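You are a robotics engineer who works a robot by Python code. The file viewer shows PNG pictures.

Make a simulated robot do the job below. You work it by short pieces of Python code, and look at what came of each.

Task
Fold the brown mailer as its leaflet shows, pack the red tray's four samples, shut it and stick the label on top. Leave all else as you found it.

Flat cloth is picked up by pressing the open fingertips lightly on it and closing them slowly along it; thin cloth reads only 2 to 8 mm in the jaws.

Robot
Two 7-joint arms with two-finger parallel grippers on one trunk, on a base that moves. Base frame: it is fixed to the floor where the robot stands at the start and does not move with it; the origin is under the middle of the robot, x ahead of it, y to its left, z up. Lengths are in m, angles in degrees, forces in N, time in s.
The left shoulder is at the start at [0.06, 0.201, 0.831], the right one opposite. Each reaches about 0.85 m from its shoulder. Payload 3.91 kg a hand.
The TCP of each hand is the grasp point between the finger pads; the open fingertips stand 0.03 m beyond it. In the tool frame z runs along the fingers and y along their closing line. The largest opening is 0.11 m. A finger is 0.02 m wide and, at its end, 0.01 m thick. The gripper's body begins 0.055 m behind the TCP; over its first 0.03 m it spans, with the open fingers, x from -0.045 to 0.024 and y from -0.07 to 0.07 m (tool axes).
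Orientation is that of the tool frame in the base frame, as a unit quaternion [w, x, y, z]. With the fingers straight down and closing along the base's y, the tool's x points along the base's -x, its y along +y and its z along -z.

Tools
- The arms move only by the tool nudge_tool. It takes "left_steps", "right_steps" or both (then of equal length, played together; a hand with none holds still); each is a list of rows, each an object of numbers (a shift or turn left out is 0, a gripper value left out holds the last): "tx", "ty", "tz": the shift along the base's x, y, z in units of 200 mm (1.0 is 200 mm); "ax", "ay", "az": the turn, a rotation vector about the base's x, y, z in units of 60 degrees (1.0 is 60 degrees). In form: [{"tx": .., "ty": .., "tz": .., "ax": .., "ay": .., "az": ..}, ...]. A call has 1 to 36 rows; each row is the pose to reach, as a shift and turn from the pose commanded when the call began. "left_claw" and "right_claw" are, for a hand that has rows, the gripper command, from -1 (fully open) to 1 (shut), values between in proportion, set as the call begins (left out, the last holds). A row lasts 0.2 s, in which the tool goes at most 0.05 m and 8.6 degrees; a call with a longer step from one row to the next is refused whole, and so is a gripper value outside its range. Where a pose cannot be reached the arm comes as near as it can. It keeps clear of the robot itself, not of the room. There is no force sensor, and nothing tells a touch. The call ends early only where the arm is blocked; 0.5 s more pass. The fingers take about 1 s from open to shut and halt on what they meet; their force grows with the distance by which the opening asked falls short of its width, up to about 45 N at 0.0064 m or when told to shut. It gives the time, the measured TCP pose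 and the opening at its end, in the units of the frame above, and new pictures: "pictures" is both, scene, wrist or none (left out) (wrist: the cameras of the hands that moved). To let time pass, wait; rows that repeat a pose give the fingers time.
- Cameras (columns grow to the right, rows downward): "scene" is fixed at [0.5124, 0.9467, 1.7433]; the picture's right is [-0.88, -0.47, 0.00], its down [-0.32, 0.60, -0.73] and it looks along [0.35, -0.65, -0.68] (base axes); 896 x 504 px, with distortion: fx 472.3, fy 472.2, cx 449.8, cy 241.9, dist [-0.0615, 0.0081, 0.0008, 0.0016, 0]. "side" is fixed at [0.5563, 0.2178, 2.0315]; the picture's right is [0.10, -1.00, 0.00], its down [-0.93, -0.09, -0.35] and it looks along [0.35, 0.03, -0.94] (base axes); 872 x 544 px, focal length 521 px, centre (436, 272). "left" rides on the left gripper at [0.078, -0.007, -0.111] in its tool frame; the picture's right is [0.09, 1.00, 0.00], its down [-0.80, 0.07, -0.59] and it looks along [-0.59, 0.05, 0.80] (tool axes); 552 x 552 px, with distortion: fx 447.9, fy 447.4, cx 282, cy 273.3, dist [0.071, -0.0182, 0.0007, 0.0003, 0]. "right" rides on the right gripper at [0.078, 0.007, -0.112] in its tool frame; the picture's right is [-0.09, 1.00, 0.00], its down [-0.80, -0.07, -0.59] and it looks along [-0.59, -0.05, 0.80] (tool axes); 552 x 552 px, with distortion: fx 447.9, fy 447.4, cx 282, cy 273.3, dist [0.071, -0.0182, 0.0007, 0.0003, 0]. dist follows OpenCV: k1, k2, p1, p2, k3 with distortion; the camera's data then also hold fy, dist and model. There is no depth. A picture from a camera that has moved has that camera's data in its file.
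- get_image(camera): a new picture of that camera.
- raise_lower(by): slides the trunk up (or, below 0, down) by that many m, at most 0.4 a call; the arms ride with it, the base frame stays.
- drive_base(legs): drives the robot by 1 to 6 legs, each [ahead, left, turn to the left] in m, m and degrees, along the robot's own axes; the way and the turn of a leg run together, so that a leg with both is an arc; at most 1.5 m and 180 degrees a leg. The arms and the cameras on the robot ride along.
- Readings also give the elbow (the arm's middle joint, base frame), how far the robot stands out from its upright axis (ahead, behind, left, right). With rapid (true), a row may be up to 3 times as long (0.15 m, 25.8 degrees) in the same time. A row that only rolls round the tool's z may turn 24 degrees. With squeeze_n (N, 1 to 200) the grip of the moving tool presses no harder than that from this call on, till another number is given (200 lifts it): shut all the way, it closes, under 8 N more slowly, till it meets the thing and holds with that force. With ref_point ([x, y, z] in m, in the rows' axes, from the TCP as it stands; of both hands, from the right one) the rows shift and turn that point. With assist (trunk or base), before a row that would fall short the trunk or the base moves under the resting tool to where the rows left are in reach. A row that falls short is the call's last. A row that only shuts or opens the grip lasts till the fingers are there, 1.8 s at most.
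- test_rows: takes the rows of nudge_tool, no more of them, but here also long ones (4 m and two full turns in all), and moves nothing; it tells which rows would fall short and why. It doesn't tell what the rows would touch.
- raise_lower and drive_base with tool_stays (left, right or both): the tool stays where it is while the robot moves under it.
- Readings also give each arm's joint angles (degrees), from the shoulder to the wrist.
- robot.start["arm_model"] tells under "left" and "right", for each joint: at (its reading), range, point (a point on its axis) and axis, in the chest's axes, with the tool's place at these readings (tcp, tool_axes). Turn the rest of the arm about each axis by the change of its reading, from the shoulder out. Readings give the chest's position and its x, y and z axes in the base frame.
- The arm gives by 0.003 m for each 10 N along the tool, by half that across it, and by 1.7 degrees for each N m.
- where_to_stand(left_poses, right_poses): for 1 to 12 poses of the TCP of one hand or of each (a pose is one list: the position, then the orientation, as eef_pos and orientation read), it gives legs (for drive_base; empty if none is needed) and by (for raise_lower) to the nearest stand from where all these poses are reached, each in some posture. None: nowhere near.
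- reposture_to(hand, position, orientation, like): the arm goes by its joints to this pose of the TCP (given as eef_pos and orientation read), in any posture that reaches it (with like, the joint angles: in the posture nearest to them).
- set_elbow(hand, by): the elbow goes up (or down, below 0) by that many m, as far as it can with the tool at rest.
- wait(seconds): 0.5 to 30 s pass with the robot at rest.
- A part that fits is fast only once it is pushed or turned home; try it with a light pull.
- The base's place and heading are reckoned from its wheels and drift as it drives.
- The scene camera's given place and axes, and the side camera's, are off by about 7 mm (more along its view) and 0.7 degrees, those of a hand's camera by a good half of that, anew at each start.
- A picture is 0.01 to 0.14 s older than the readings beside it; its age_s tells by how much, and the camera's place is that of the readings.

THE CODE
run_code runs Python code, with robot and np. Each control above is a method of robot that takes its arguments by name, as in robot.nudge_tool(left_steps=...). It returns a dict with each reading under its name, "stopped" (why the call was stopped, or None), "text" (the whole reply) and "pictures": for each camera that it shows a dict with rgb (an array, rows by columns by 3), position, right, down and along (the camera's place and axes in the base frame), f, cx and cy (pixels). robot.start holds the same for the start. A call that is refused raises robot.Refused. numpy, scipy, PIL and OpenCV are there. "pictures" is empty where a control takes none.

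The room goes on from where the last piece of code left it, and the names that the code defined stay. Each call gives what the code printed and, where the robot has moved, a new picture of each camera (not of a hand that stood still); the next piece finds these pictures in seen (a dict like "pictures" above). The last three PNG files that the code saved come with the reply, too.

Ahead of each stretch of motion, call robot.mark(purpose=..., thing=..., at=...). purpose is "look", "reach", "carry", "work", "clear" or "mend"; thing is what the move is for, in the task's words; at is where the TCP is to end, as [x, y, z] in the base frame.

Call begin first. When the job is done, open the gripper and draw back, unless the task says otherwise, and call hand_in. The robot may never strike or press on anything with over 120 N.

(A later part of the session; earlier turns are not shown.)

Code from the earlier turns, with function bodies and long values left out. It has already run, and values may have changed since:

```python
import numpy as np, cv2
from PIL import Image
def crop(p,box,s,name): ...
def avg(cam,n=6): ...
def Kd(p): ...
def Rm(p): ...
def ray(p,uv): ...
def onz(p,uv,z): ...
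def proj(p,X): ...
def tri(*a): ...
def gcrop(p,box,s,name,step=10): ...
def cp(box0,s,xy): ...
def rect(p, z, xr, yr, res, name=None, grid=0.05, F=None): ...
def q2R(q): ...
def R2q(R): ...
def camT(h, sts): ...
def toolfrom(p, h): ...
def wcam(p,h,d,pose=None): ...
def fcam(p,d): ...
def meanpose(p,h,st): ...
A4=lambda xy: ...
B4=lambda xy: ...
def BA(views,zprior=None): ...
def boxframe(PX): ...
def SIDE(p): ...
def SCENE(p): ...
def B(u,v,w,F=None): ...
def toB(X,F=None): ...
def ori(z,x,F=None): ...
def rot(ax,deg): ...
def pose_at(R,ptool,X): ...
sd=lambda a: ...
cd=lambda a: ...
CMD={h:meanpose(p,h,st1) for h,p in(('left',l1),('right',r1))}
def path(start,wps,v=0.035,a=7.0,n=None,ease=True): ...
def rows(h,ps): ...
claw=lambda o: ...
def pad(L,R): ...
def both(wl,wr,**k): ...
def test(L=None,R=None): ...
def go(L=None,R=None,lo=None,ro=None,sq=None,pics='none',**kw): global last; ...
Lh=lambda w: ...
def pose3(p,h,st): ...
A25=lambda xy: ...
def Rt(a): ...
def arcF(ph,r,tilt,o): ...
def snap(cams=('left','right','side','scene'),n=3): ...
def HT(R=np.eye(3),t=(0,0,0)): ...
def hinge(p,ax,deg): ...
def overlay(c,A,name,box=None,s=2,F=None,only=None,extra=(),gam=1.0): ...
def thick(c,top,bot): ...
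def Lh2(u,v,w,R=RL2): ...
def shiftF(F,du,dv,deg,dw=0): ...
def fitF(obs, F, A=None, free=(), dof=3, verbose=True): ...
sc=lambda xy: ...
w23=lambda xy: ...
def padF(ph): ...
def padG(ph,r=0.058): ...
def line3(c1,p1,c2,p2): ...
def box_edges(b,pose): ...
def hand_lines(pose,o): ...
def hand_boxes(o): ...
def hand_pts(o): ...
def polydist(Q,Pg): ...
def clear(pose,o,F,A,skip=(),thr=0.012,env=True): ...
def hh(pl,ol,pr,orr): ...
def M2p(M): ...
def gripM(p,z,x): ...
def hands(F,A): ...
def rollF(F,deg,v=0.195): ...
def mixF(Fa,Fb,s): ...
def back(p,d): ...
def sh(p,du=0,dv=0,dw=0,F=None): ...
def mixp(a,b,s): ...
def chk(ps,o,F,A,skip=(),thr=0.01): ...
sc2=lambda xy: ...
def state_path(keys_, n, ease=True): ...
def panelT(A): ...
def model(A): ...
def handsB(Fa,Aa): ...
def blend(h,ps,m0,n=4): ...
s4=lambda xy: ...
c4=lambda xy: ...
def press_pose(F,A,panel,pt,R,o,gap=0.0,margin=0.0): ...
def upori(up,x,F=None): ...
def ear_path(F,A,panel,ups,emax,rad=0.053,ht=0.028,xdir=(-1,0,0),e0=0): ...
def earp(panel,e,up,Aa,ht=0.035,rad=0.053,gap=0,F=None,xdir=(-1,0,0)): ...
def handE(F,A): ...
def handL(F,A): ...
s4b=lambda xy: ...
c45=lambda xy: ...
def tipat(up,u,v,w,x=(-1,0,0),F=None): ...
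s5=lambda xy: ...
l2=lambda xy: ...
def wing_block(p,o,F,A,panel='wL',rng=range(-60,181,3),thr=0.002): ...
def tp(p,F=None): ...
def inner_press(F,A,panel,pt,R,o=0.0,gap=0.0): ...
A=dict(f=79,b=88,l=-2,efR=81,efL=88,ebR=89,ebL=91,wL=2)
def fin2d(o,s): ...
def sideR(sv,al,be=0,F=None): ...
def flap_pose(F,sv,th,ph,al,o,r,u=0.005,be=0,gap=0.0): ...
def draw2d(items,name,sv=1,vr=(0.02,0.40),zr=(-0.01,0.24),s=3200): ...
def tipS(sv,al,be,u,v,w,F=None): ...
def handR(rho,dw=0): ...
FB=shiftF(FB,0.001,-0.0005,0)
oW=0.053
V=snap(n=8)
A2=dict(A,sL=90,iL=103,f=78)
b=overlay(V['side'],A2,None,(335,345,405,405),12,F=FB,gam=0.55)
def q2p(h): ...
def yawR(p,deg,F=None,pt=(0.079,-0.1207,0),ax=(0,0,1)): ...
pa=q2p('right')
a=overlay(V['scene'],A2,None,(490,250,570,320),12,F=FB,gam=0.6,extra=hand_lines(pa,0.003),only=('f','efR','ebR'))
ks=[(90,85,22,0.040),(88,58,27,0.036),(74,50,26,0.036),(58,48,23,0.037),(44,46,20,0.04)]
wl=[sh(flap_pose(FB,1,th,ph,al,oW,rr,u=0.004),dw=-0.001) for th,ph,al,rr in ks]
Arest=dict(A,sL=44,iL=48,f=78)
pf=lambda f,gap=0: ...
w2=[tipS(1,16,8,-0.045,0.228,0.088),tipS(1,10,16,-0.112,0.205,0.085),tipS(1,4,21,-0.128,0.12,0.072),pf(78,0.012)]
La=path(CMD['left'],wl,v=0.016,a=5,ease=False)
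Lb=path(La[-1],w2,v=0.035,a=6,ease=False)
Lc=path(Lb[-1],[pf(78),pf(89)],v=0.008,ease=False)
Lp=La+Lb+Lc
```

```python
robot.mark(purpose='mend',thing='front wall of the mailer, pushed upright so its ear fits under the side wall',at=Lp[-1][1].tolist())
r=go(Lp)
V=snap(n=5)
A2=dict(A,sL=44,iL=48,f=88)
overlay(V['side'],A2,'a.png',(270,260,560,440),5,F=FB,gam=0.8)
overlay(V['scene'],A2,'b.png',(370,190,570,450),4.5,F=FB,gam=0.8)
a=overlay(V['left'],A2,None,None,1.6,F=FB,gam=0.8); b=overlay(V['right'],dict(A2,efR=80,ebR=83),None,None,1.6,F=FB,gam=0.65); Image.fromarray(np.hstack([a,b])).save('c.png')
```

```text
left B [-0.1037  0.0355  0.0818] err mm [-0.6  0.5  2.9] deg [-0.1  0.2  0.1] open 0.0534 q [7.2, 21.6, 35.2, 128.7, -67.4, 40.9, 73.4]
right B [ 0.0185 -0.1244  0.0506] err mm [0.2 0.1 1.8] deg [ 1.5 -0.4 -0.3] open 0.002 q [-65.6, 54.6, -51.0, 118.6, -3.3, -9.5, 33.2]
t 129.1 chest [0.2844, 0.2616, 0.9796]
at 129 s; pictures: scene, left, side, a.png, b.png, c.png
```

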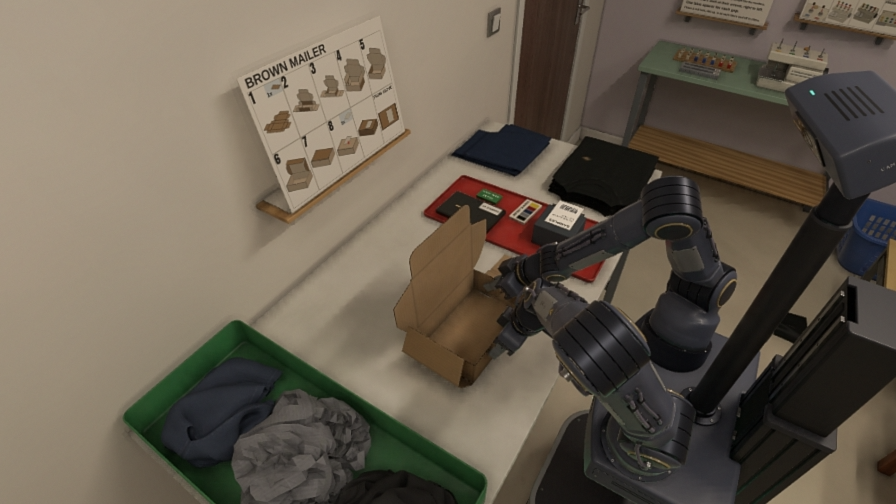

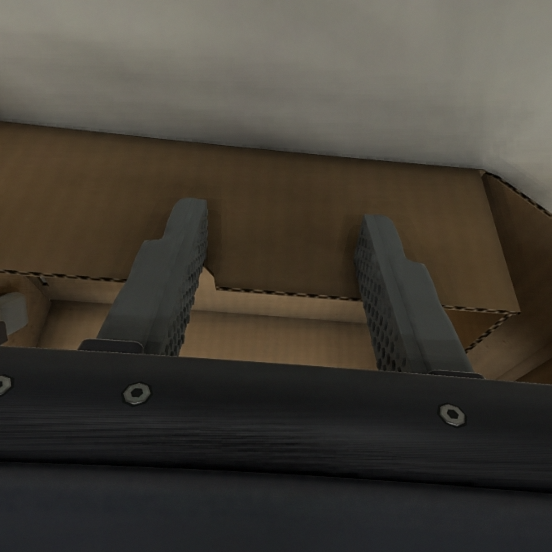

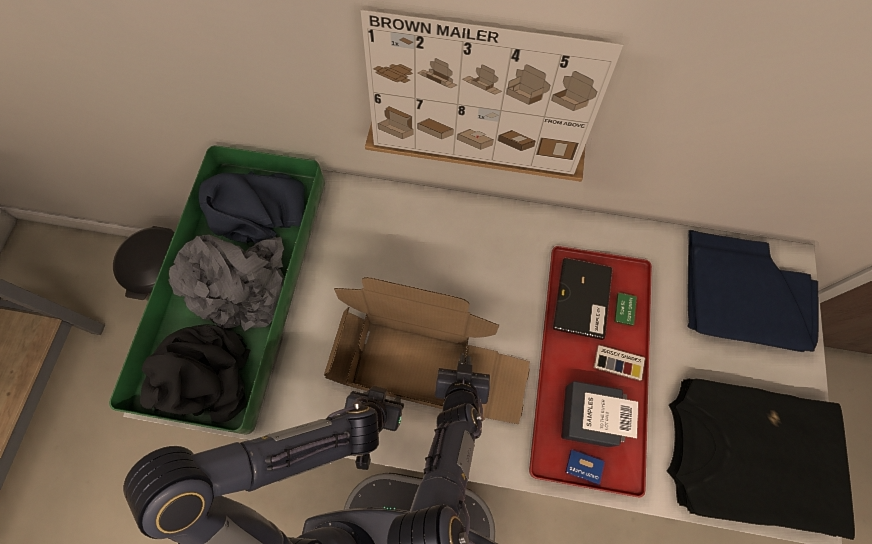

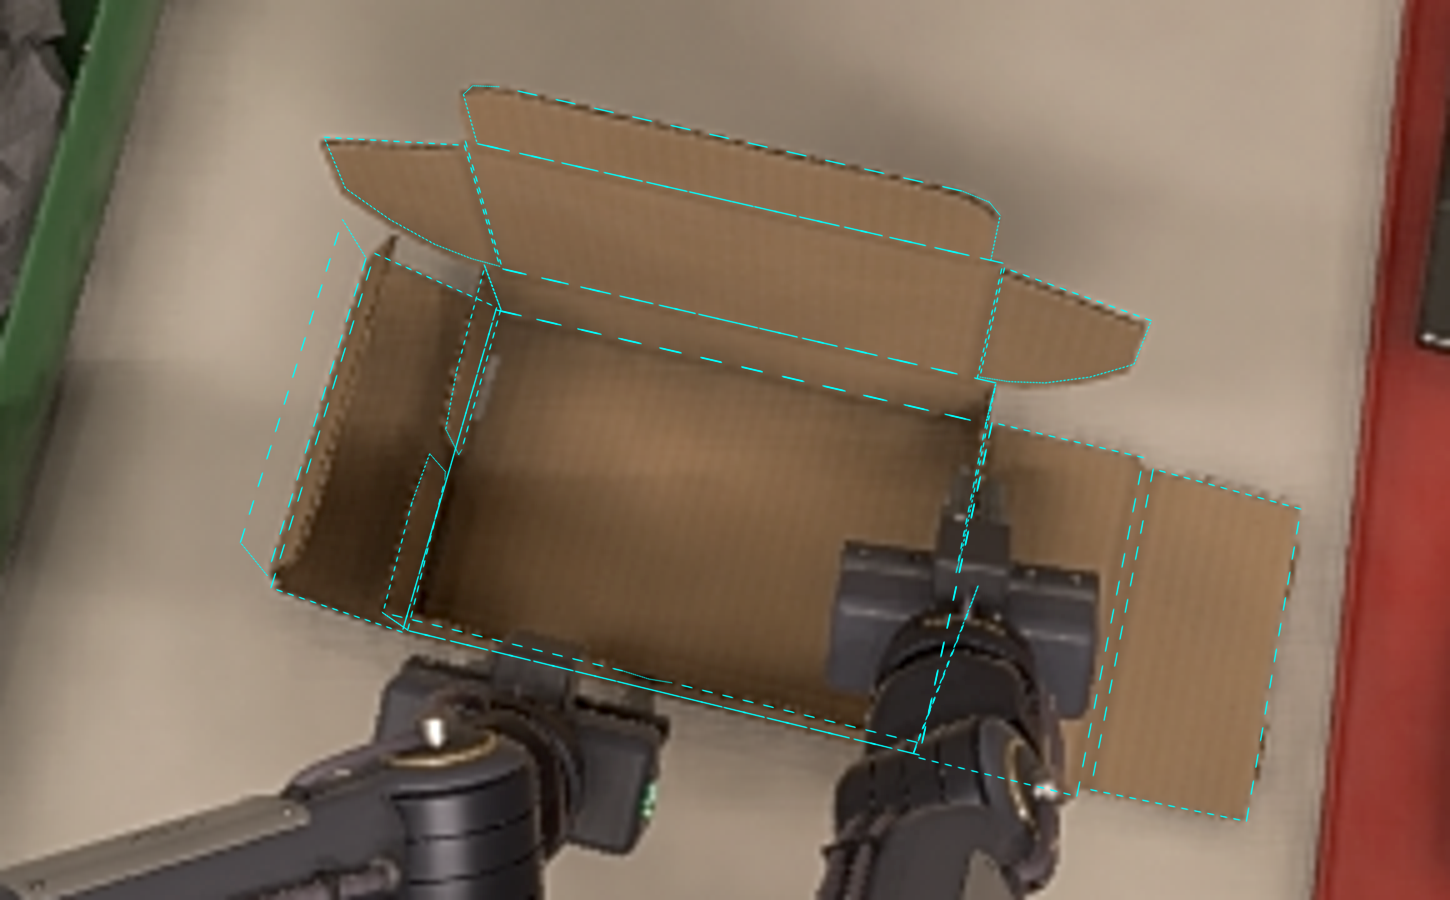

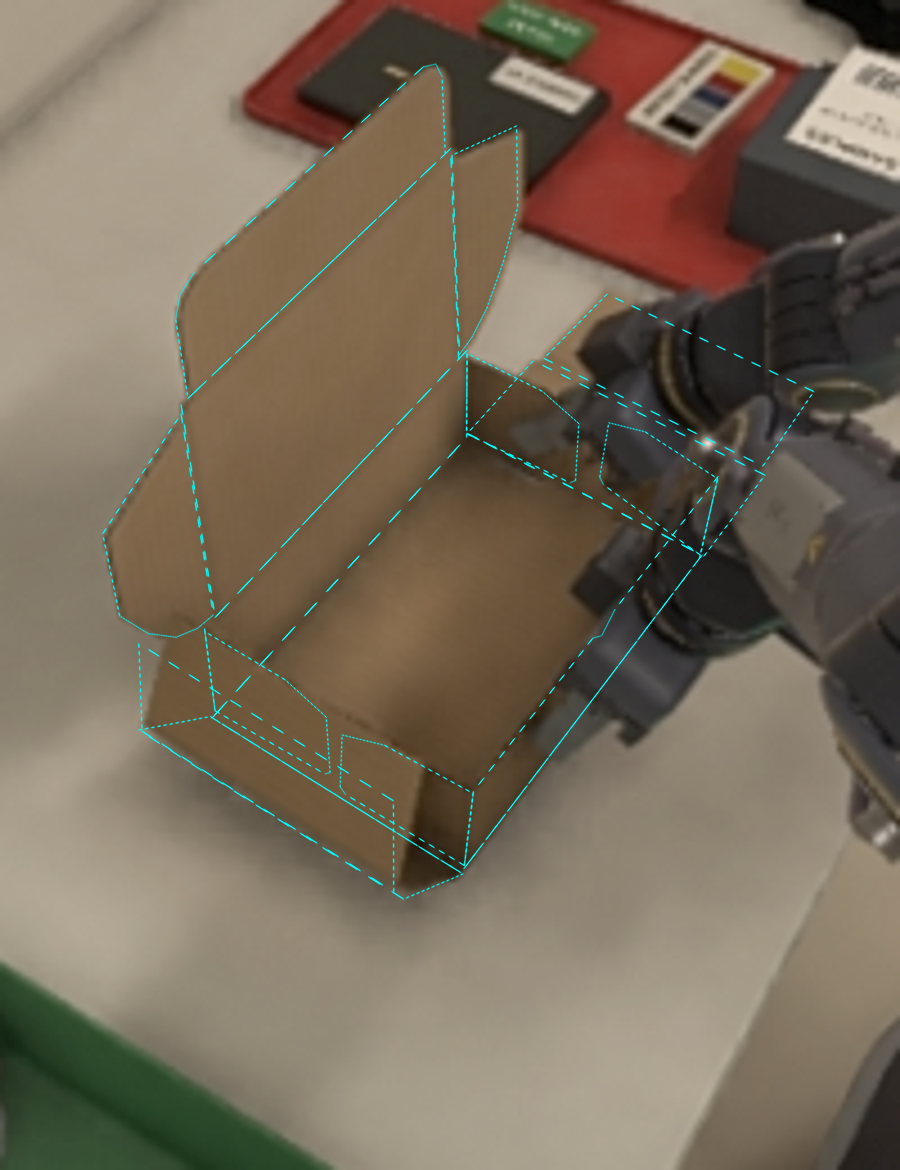

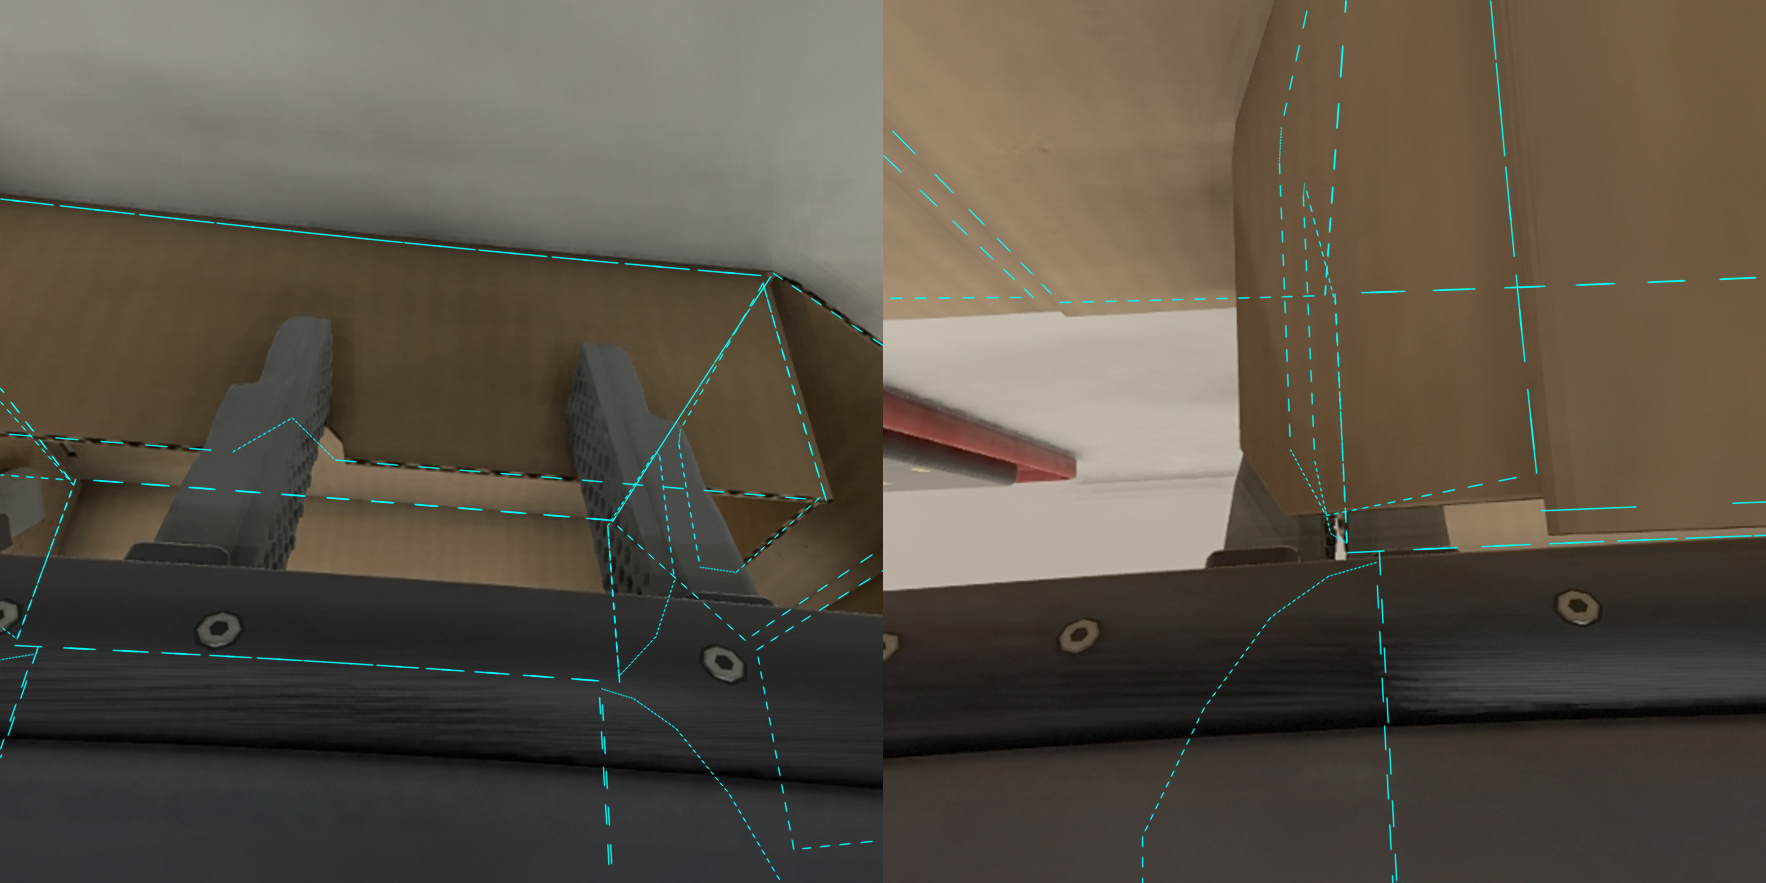

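```python
pR2=yawR(CMD['right'],2.5,pt=(0.079,0,0),ax=(0,-1,0))
Arest=dict(A,sL=44,iL=68,f=87,b=90)
print(clear(yawR(q2p('right'),2.5,pt=(0.079,0,0),ax=(0,-1,0)),0.003,FB,dict(Arest,efR=76,ebR=83),skip=('ebR',),thr=0.01))
p0=sh(flap_pose(FB,1,44,68,22,oW,0.024,u=0.004,gap=0.008),dw=-0.001)
w2=[pf(80,0.008),tipS(1,5,20,-0.122,0.125,0.068),tipS(1,13,14,-0.108,0.2,0.074),tipS(1,19,6,-0.05,0.214,0.074),p0]
Lb=path(CMD['left'],w2,v=0.03,a=6)
Rp=path(CMD['right'],[pR2],n=3,ease=False)
Lp=[CMD['left']]*3+Lb; test(Lp,Rp)
for p in Lb: print(tp(p),clear(p,oW,FB,Arest,thr=0.012))
r=go(Lp,Rp)
V=snap(n=5)
overlay(V['side'],Arest,'a.png',(270,260,560,440),5,F=FB,gam=0.8)
overlay(V['scene'],Arest,'b.png',(370,190,570,450),4.5,F=FB,gam=0.8)
a=overlay(V['left'],Arest,None,None,1.6,F=FB,gam=0.8); b=overlay(V['right'],dict(Arest,efR=76,ebR=83),None,None,1.6,F=FB,gam=0.65); Image.fromarray(np.hstack([a,b])).save('c.png')
```

```text
{'body/efR': 1, 'finp/efR': 10, 'finm/efR': 2}
16 rows: every row is in reach
[-0.1038  0.0343  0.0478] {'tipp/f': 10, 'tipm/f': 10}
[-0.1091  0.0404  0.0478] {}
[-0.1131  0.0648  0.0544] {}
[-0.118   0.0978  0.0628] {}
[-0.1224  0.1277  0.0683] {}
[-0.1226  0.1584  0.0712] {}
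[-0.1163  0.1876  0.0734] {}
[-0.1048  0.2016  0.074 ] {}
[-0.0807  0.2089  0.0739] {'tipm/iL': 4}
[-0.0517  0.2138  0.074 ] {'tipm/iL': 9}
[-0.0254  0.2142  0.0731] {'tipm/iL': 10}
[-0.0054  0.2114  0.0715] {'tipm/iL': 7}
[0.004  0.2093 0.0707] {'tipm/iL': 5}
left B [0.0034 0.2204 0.1008] err mm [-0.6 -0.1  2.3] deg [-0.3  0.2 -0.2] open 0.0534 q [34.2, 35.4, 30.8, 80.6, -16.4, 70.6, -5.7]
right B [ 0.0152 -0.1235  0.0481] err mm [-1.   1.1  2. ] deg [ 1.4  0.2 -0.2] open 0.002 q [-67.1, 56.6, -52.2, 120.1, -1.9, -13.0, 33.8]
t 132.7 chest [0.2866, 0.263, 0.9794]
at 133 s; pictures: scene, left, side, a.png, b.png, c.png
```

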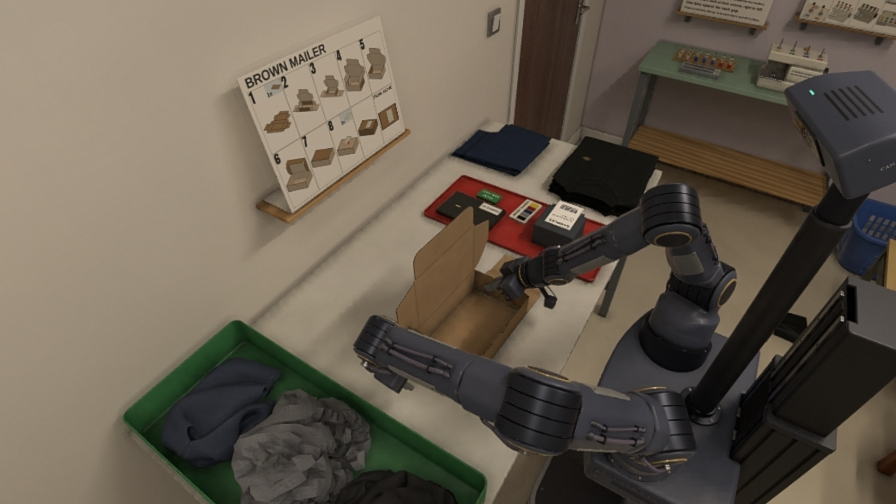

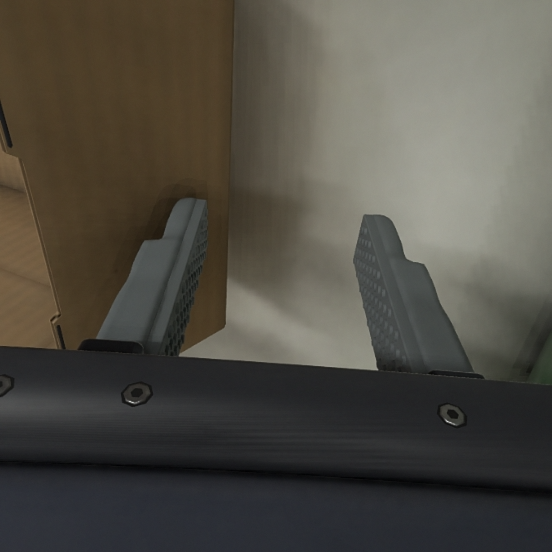

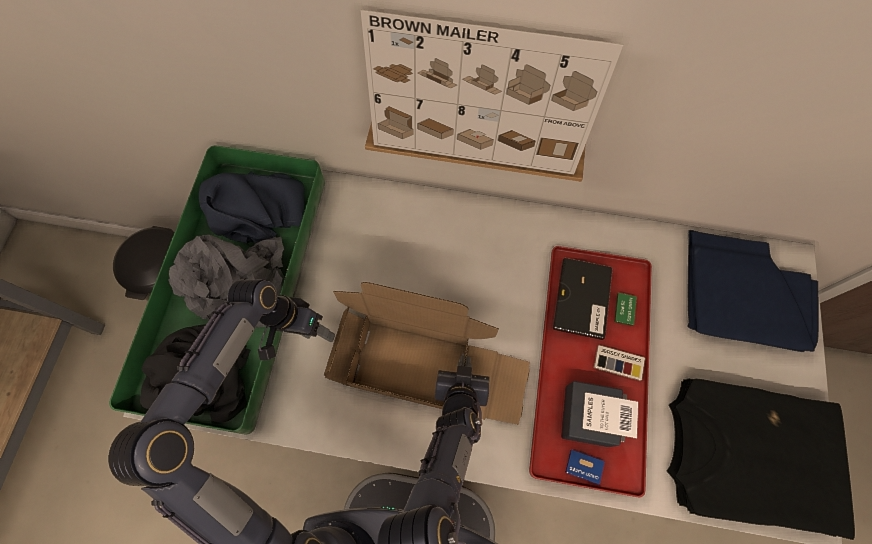

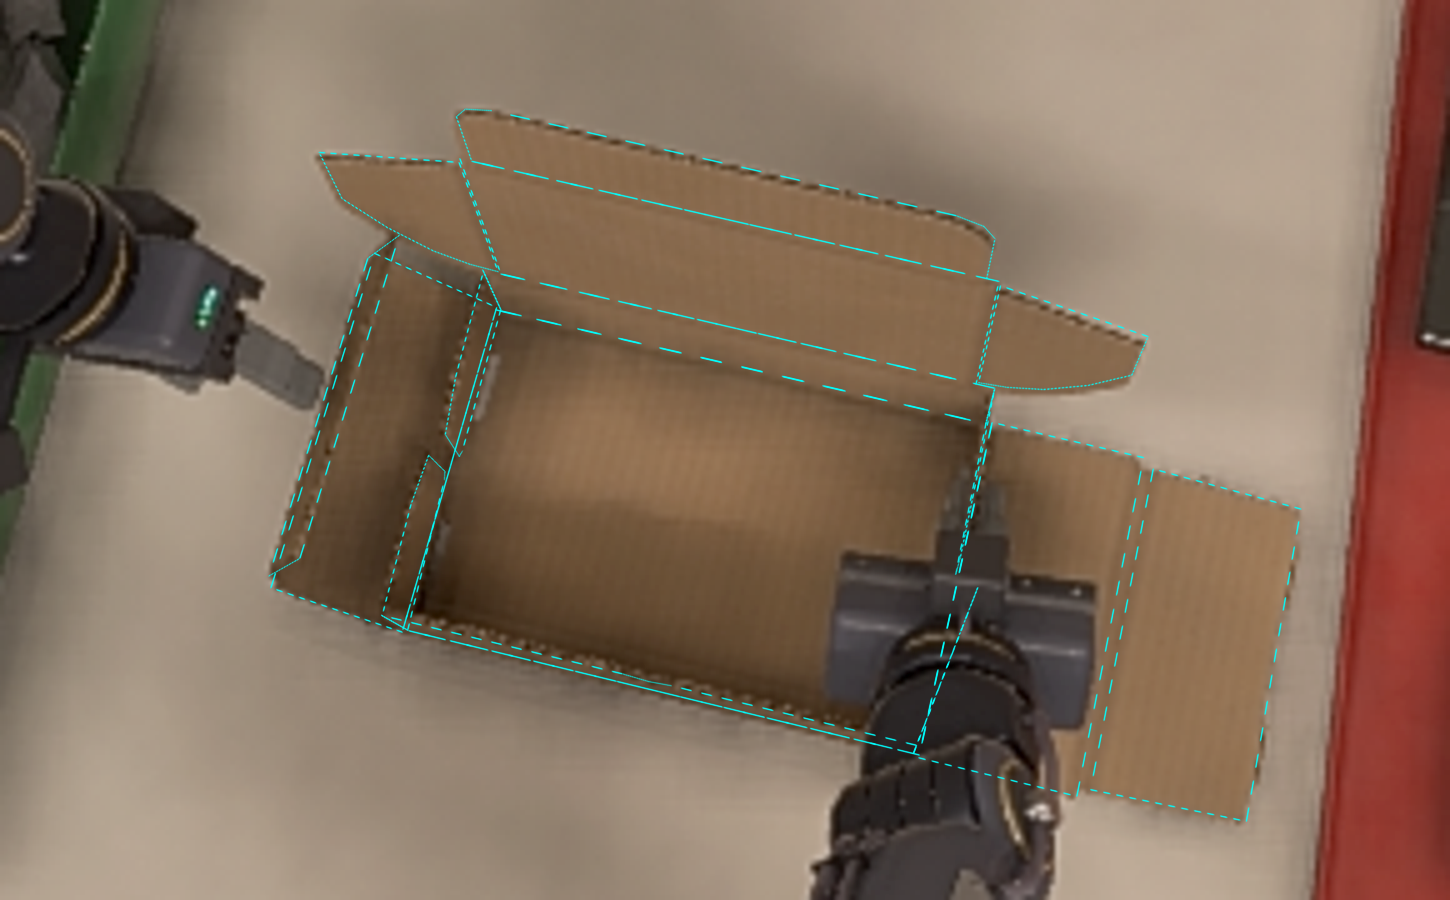

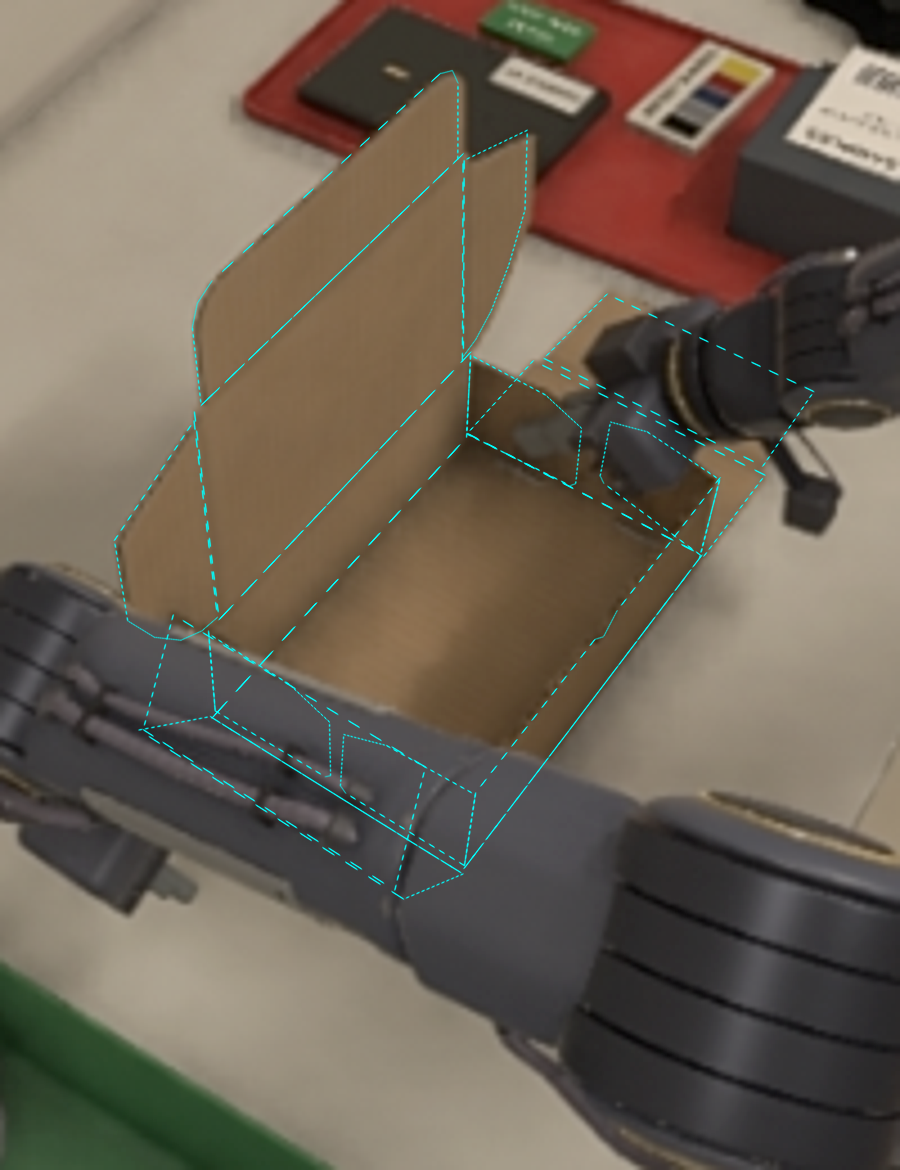

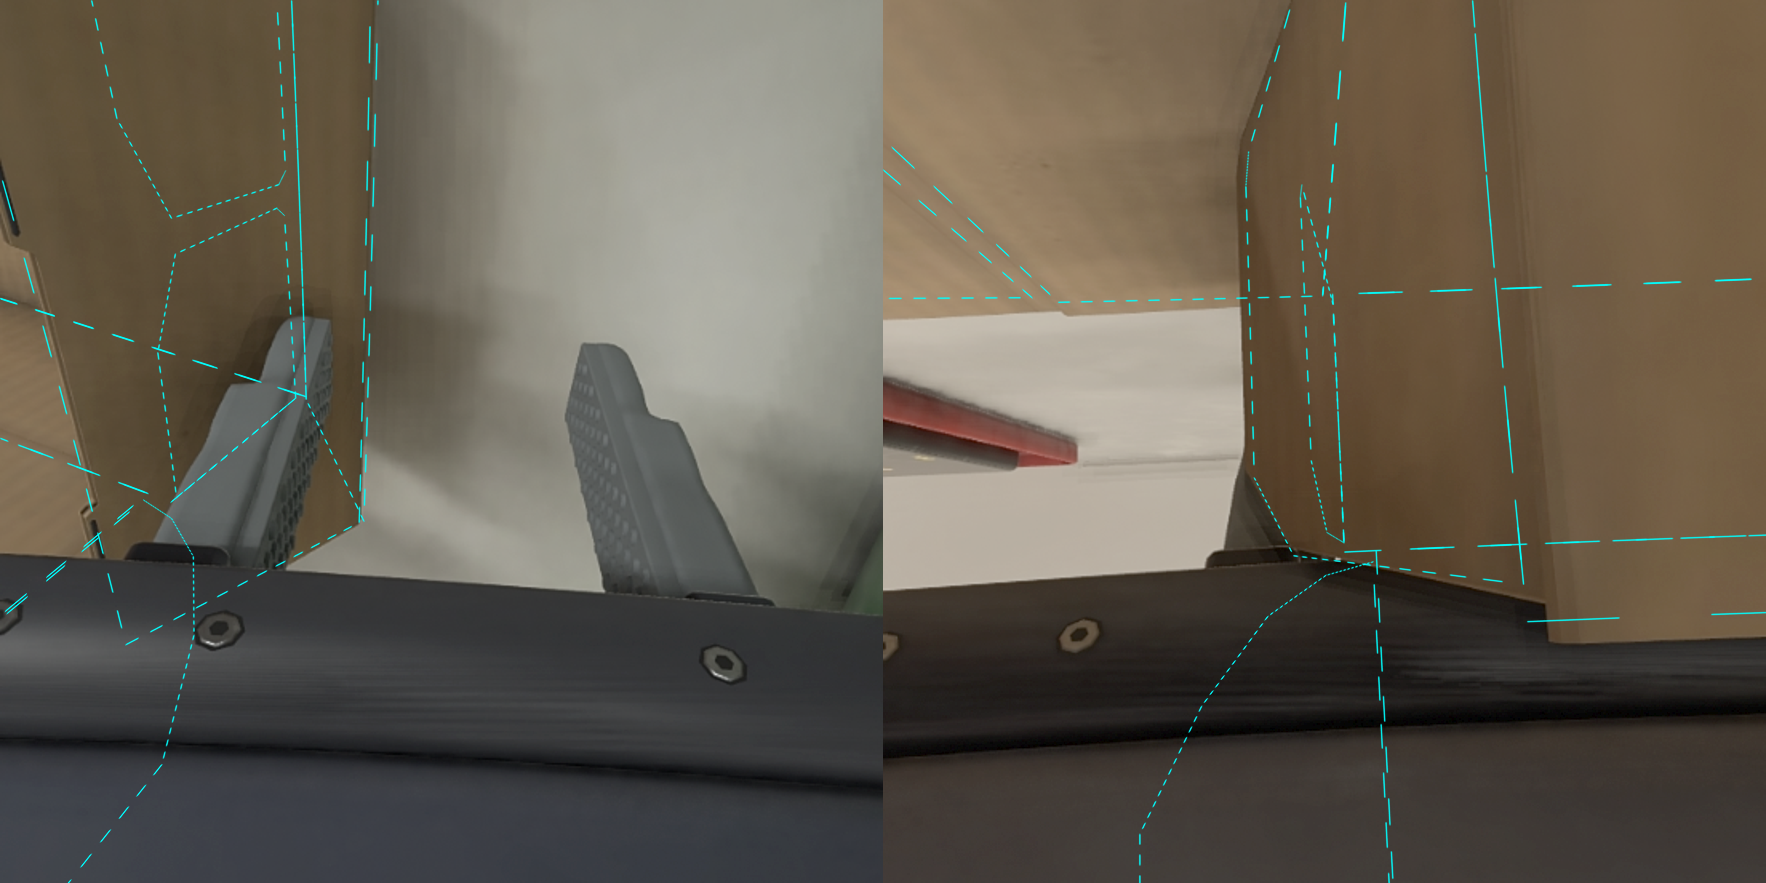

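```python
A=dict(A,f=88,b=90,l=-2,efR=76,ebR=83)
ks=[(46,68,22,0.024),(60,70,25,0.026),(76,74,28,0.03),(88,80,28,0.035),(90,92,25,0.039),(90,104,21,0.042),(90,115,17,0.045)]
wl=[sh(flap_pose(FB,1,th,ph,al,oW,rr,u=0.004),dw=-0.002) for th,ph,al,rr in ks]
Lp=path(CMD['left'],wl,v=0.012,a=4); test(Lp)
robot.mark(purpose='work',thing='left side wall of the mailer, folded over the ears',at=Lp[-1][1].tolist())
r=go(Lp)
V=snap(('left','side'),n=4)
A2=dict(A,sL=90,iL=115)
overlay(V['side'],A2,'a.png',(270,260,560,440),5,F=FB,gam=0.8)
overlay(V['left'],A2,'c.png',None,2,F=FB,gam=0.8)
```

```text
13 rows: every row is in reach
left B [0.0045 0.1148 0.084 ] err mm [0.5 1.6 3.8] deg [-0.2  0.  -0. ] open 0.0531 q [20.1, 36.1, 28.2, 90.1, -22.0, 60.3, 11.6]
right B [ 0.0152 -0.1235  0.0481] err mm [-1.   1.1  2. ] deg [ 1.4  0.2 -0.2] open 0.002 q [-67.1, 56.7, -52.2, 120.0, -1.9, -12.9, 33.8]
t 135.5 chest [0.2863, 0.2627, 0.9793]
at 136 s; pictures: scene, left, side, a.png, c.png
```

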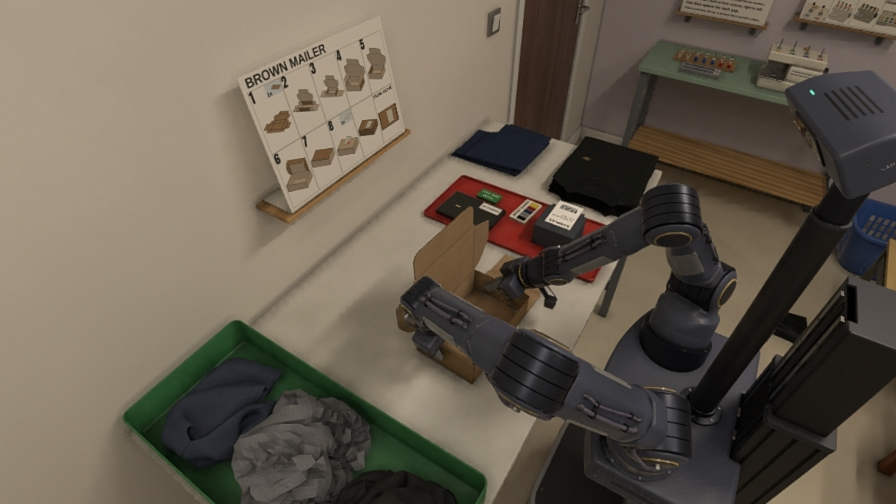

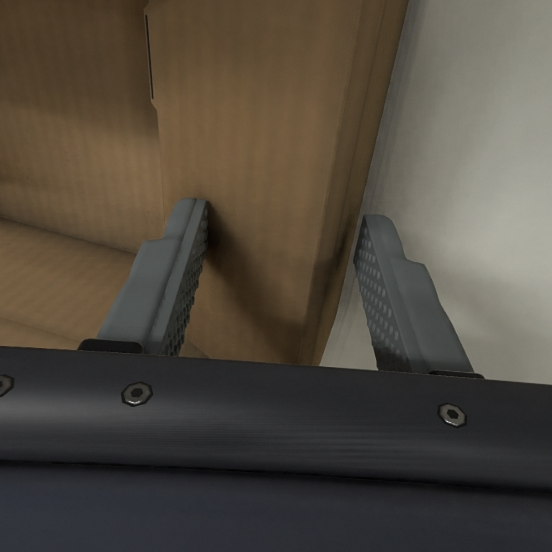

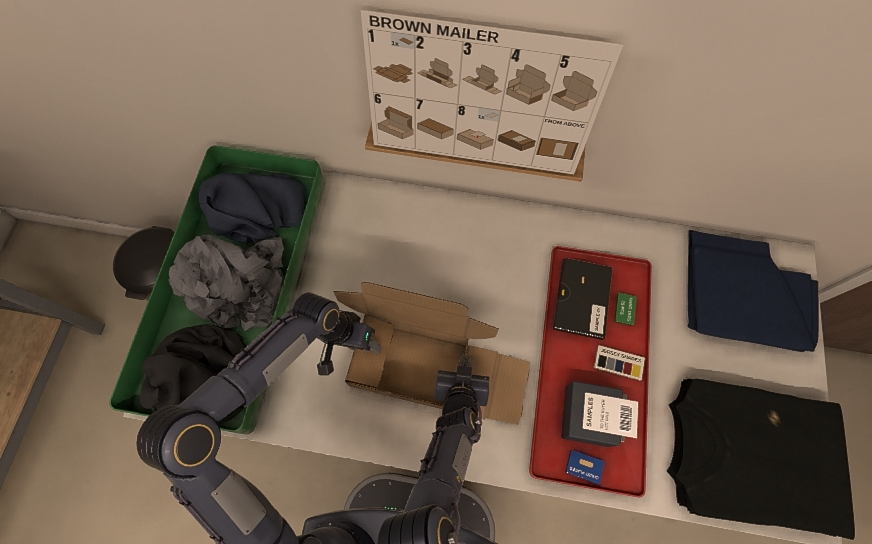

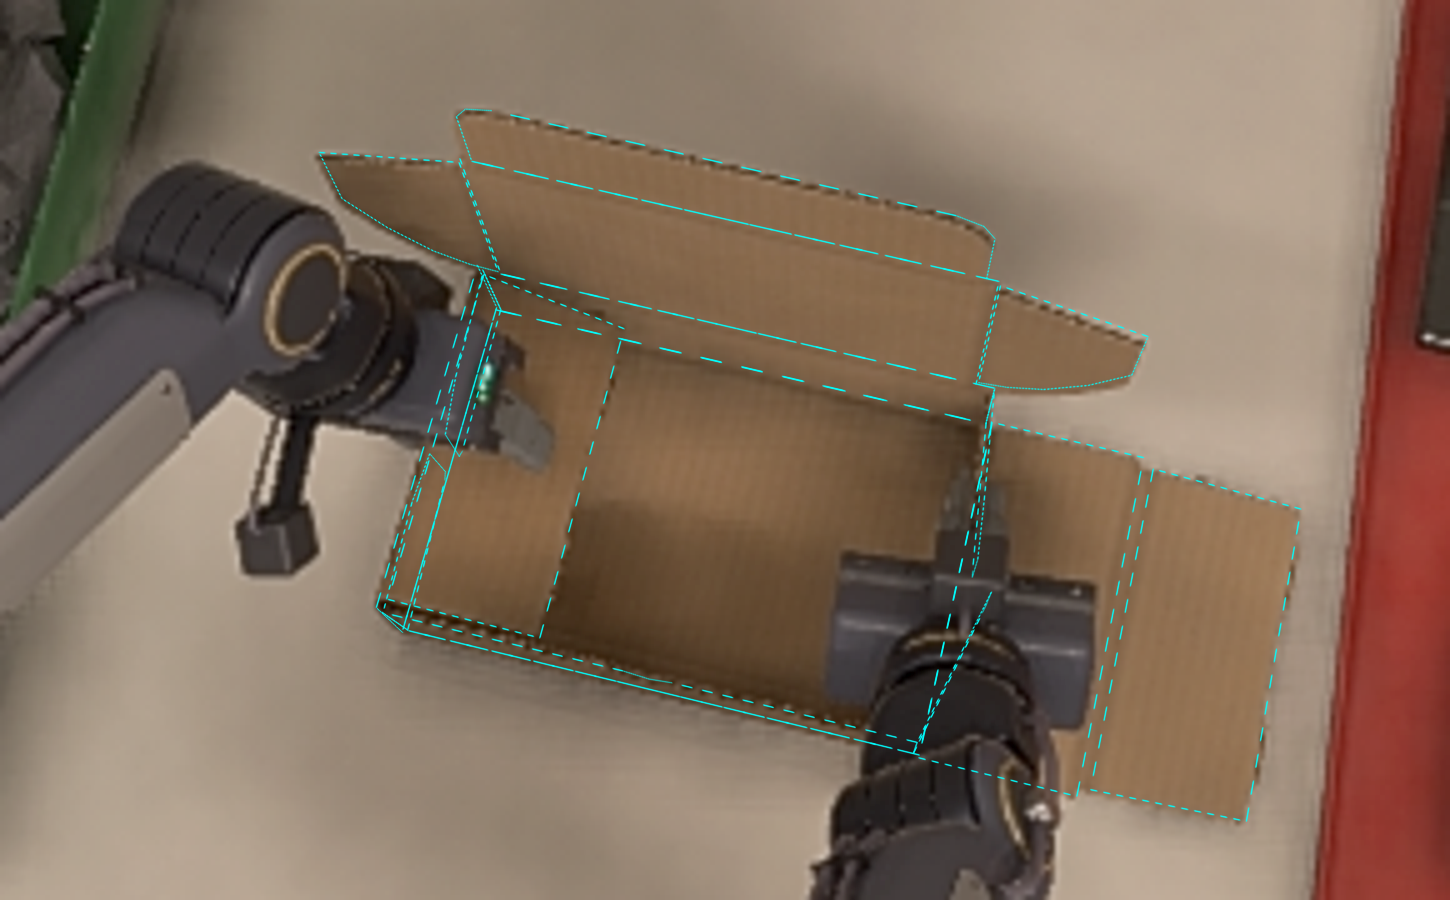

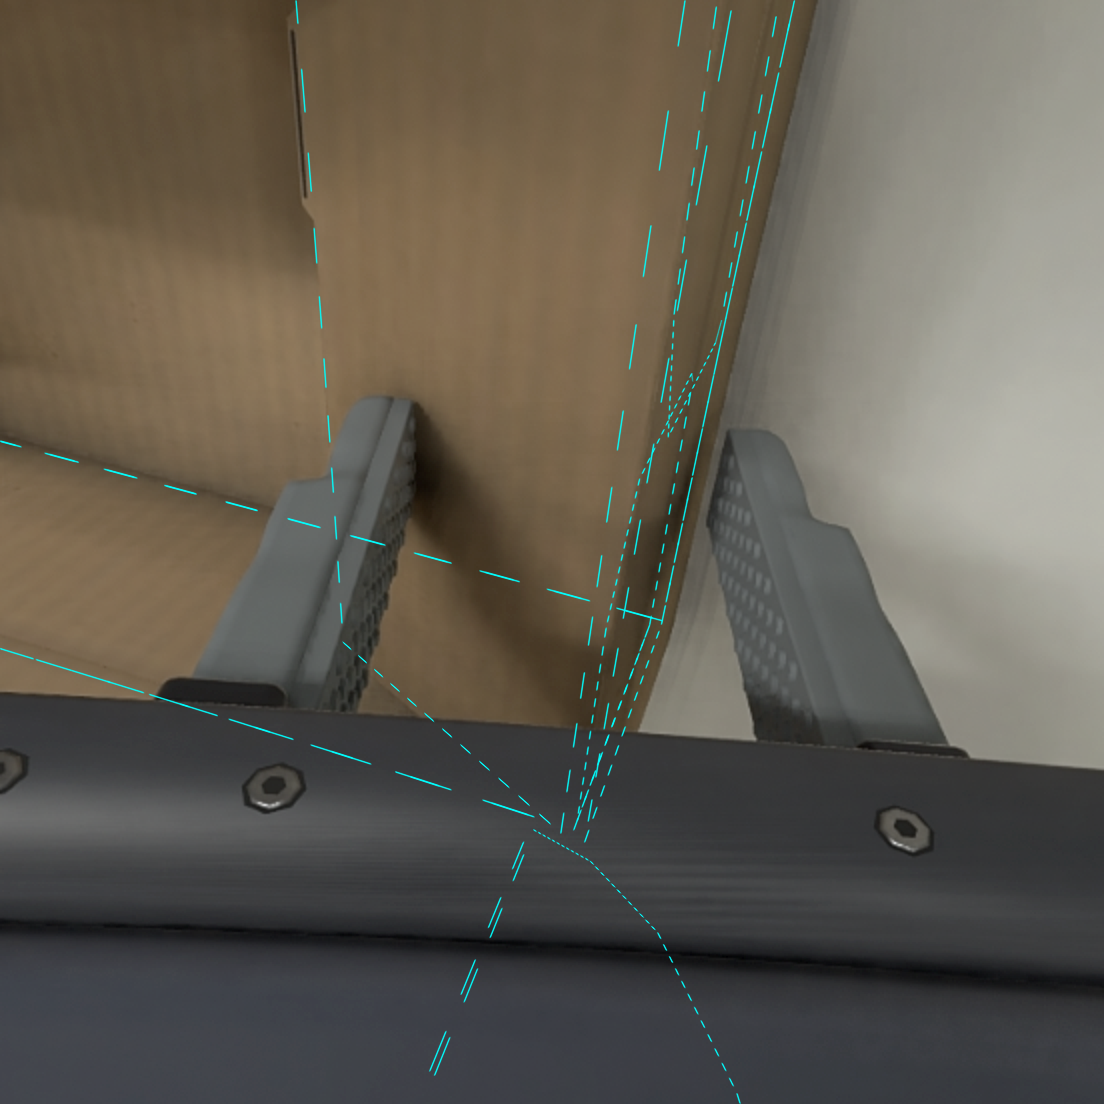

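```python
Lp=[tipS(1,al,0,u,v,z) for al,u,v,z in((14,0.003,0.1105,0.047),(11,0.002,0.1125,0.042),(8,0.001,0.1135,0.037),(5.5,0,0.114,0.033),(4,0,0.114,0.031))]
r=go(Lp,lo=0.034)
V=snap(('left','side'),n=4)
A2=dict(A,sL=90,iL=153)
overlay(V['side'],A2,'a.png',(270,260,560,440),5,F=FB,gam=0.8)
slots=lambda F:[[B(su*a,sv*0.117+b,0,F) for a,b in((0.025,-.0018),(0.058,-.0018),(0.058,.0018),(0.025,.0018),(0.025,-.0018))] for su in(1,-1) for sv in(1,-1)]
overlay(V['left'],A2,'c.png',None,2,F=FB,gam=0.7,extra=slots(FB),only=('iL','sL','base'))
```

```text
left B [0.0004 0.116  0.0649] err mm [ 0.4 -0.1  4. ] deg [-0.1 -0.   0.2] open 0.0395 q [10.9, 36.5, 21.1, 92.9, -33.3, 59.3, 22.2]
right B [ 0.015  -0.123   0.0482] err mm [-1.2  1.6  2.1] deg [1.4 0.2 0.1] open 0.0022 q [-66.9, 56.4, -52.0, 120.0, -2.2, -12.9, 33.6]
t 137.2 chest [0.2863, 0.2627, 0.9793]
at 137 s; pictures: scene, left, side, a.png, c.png
```

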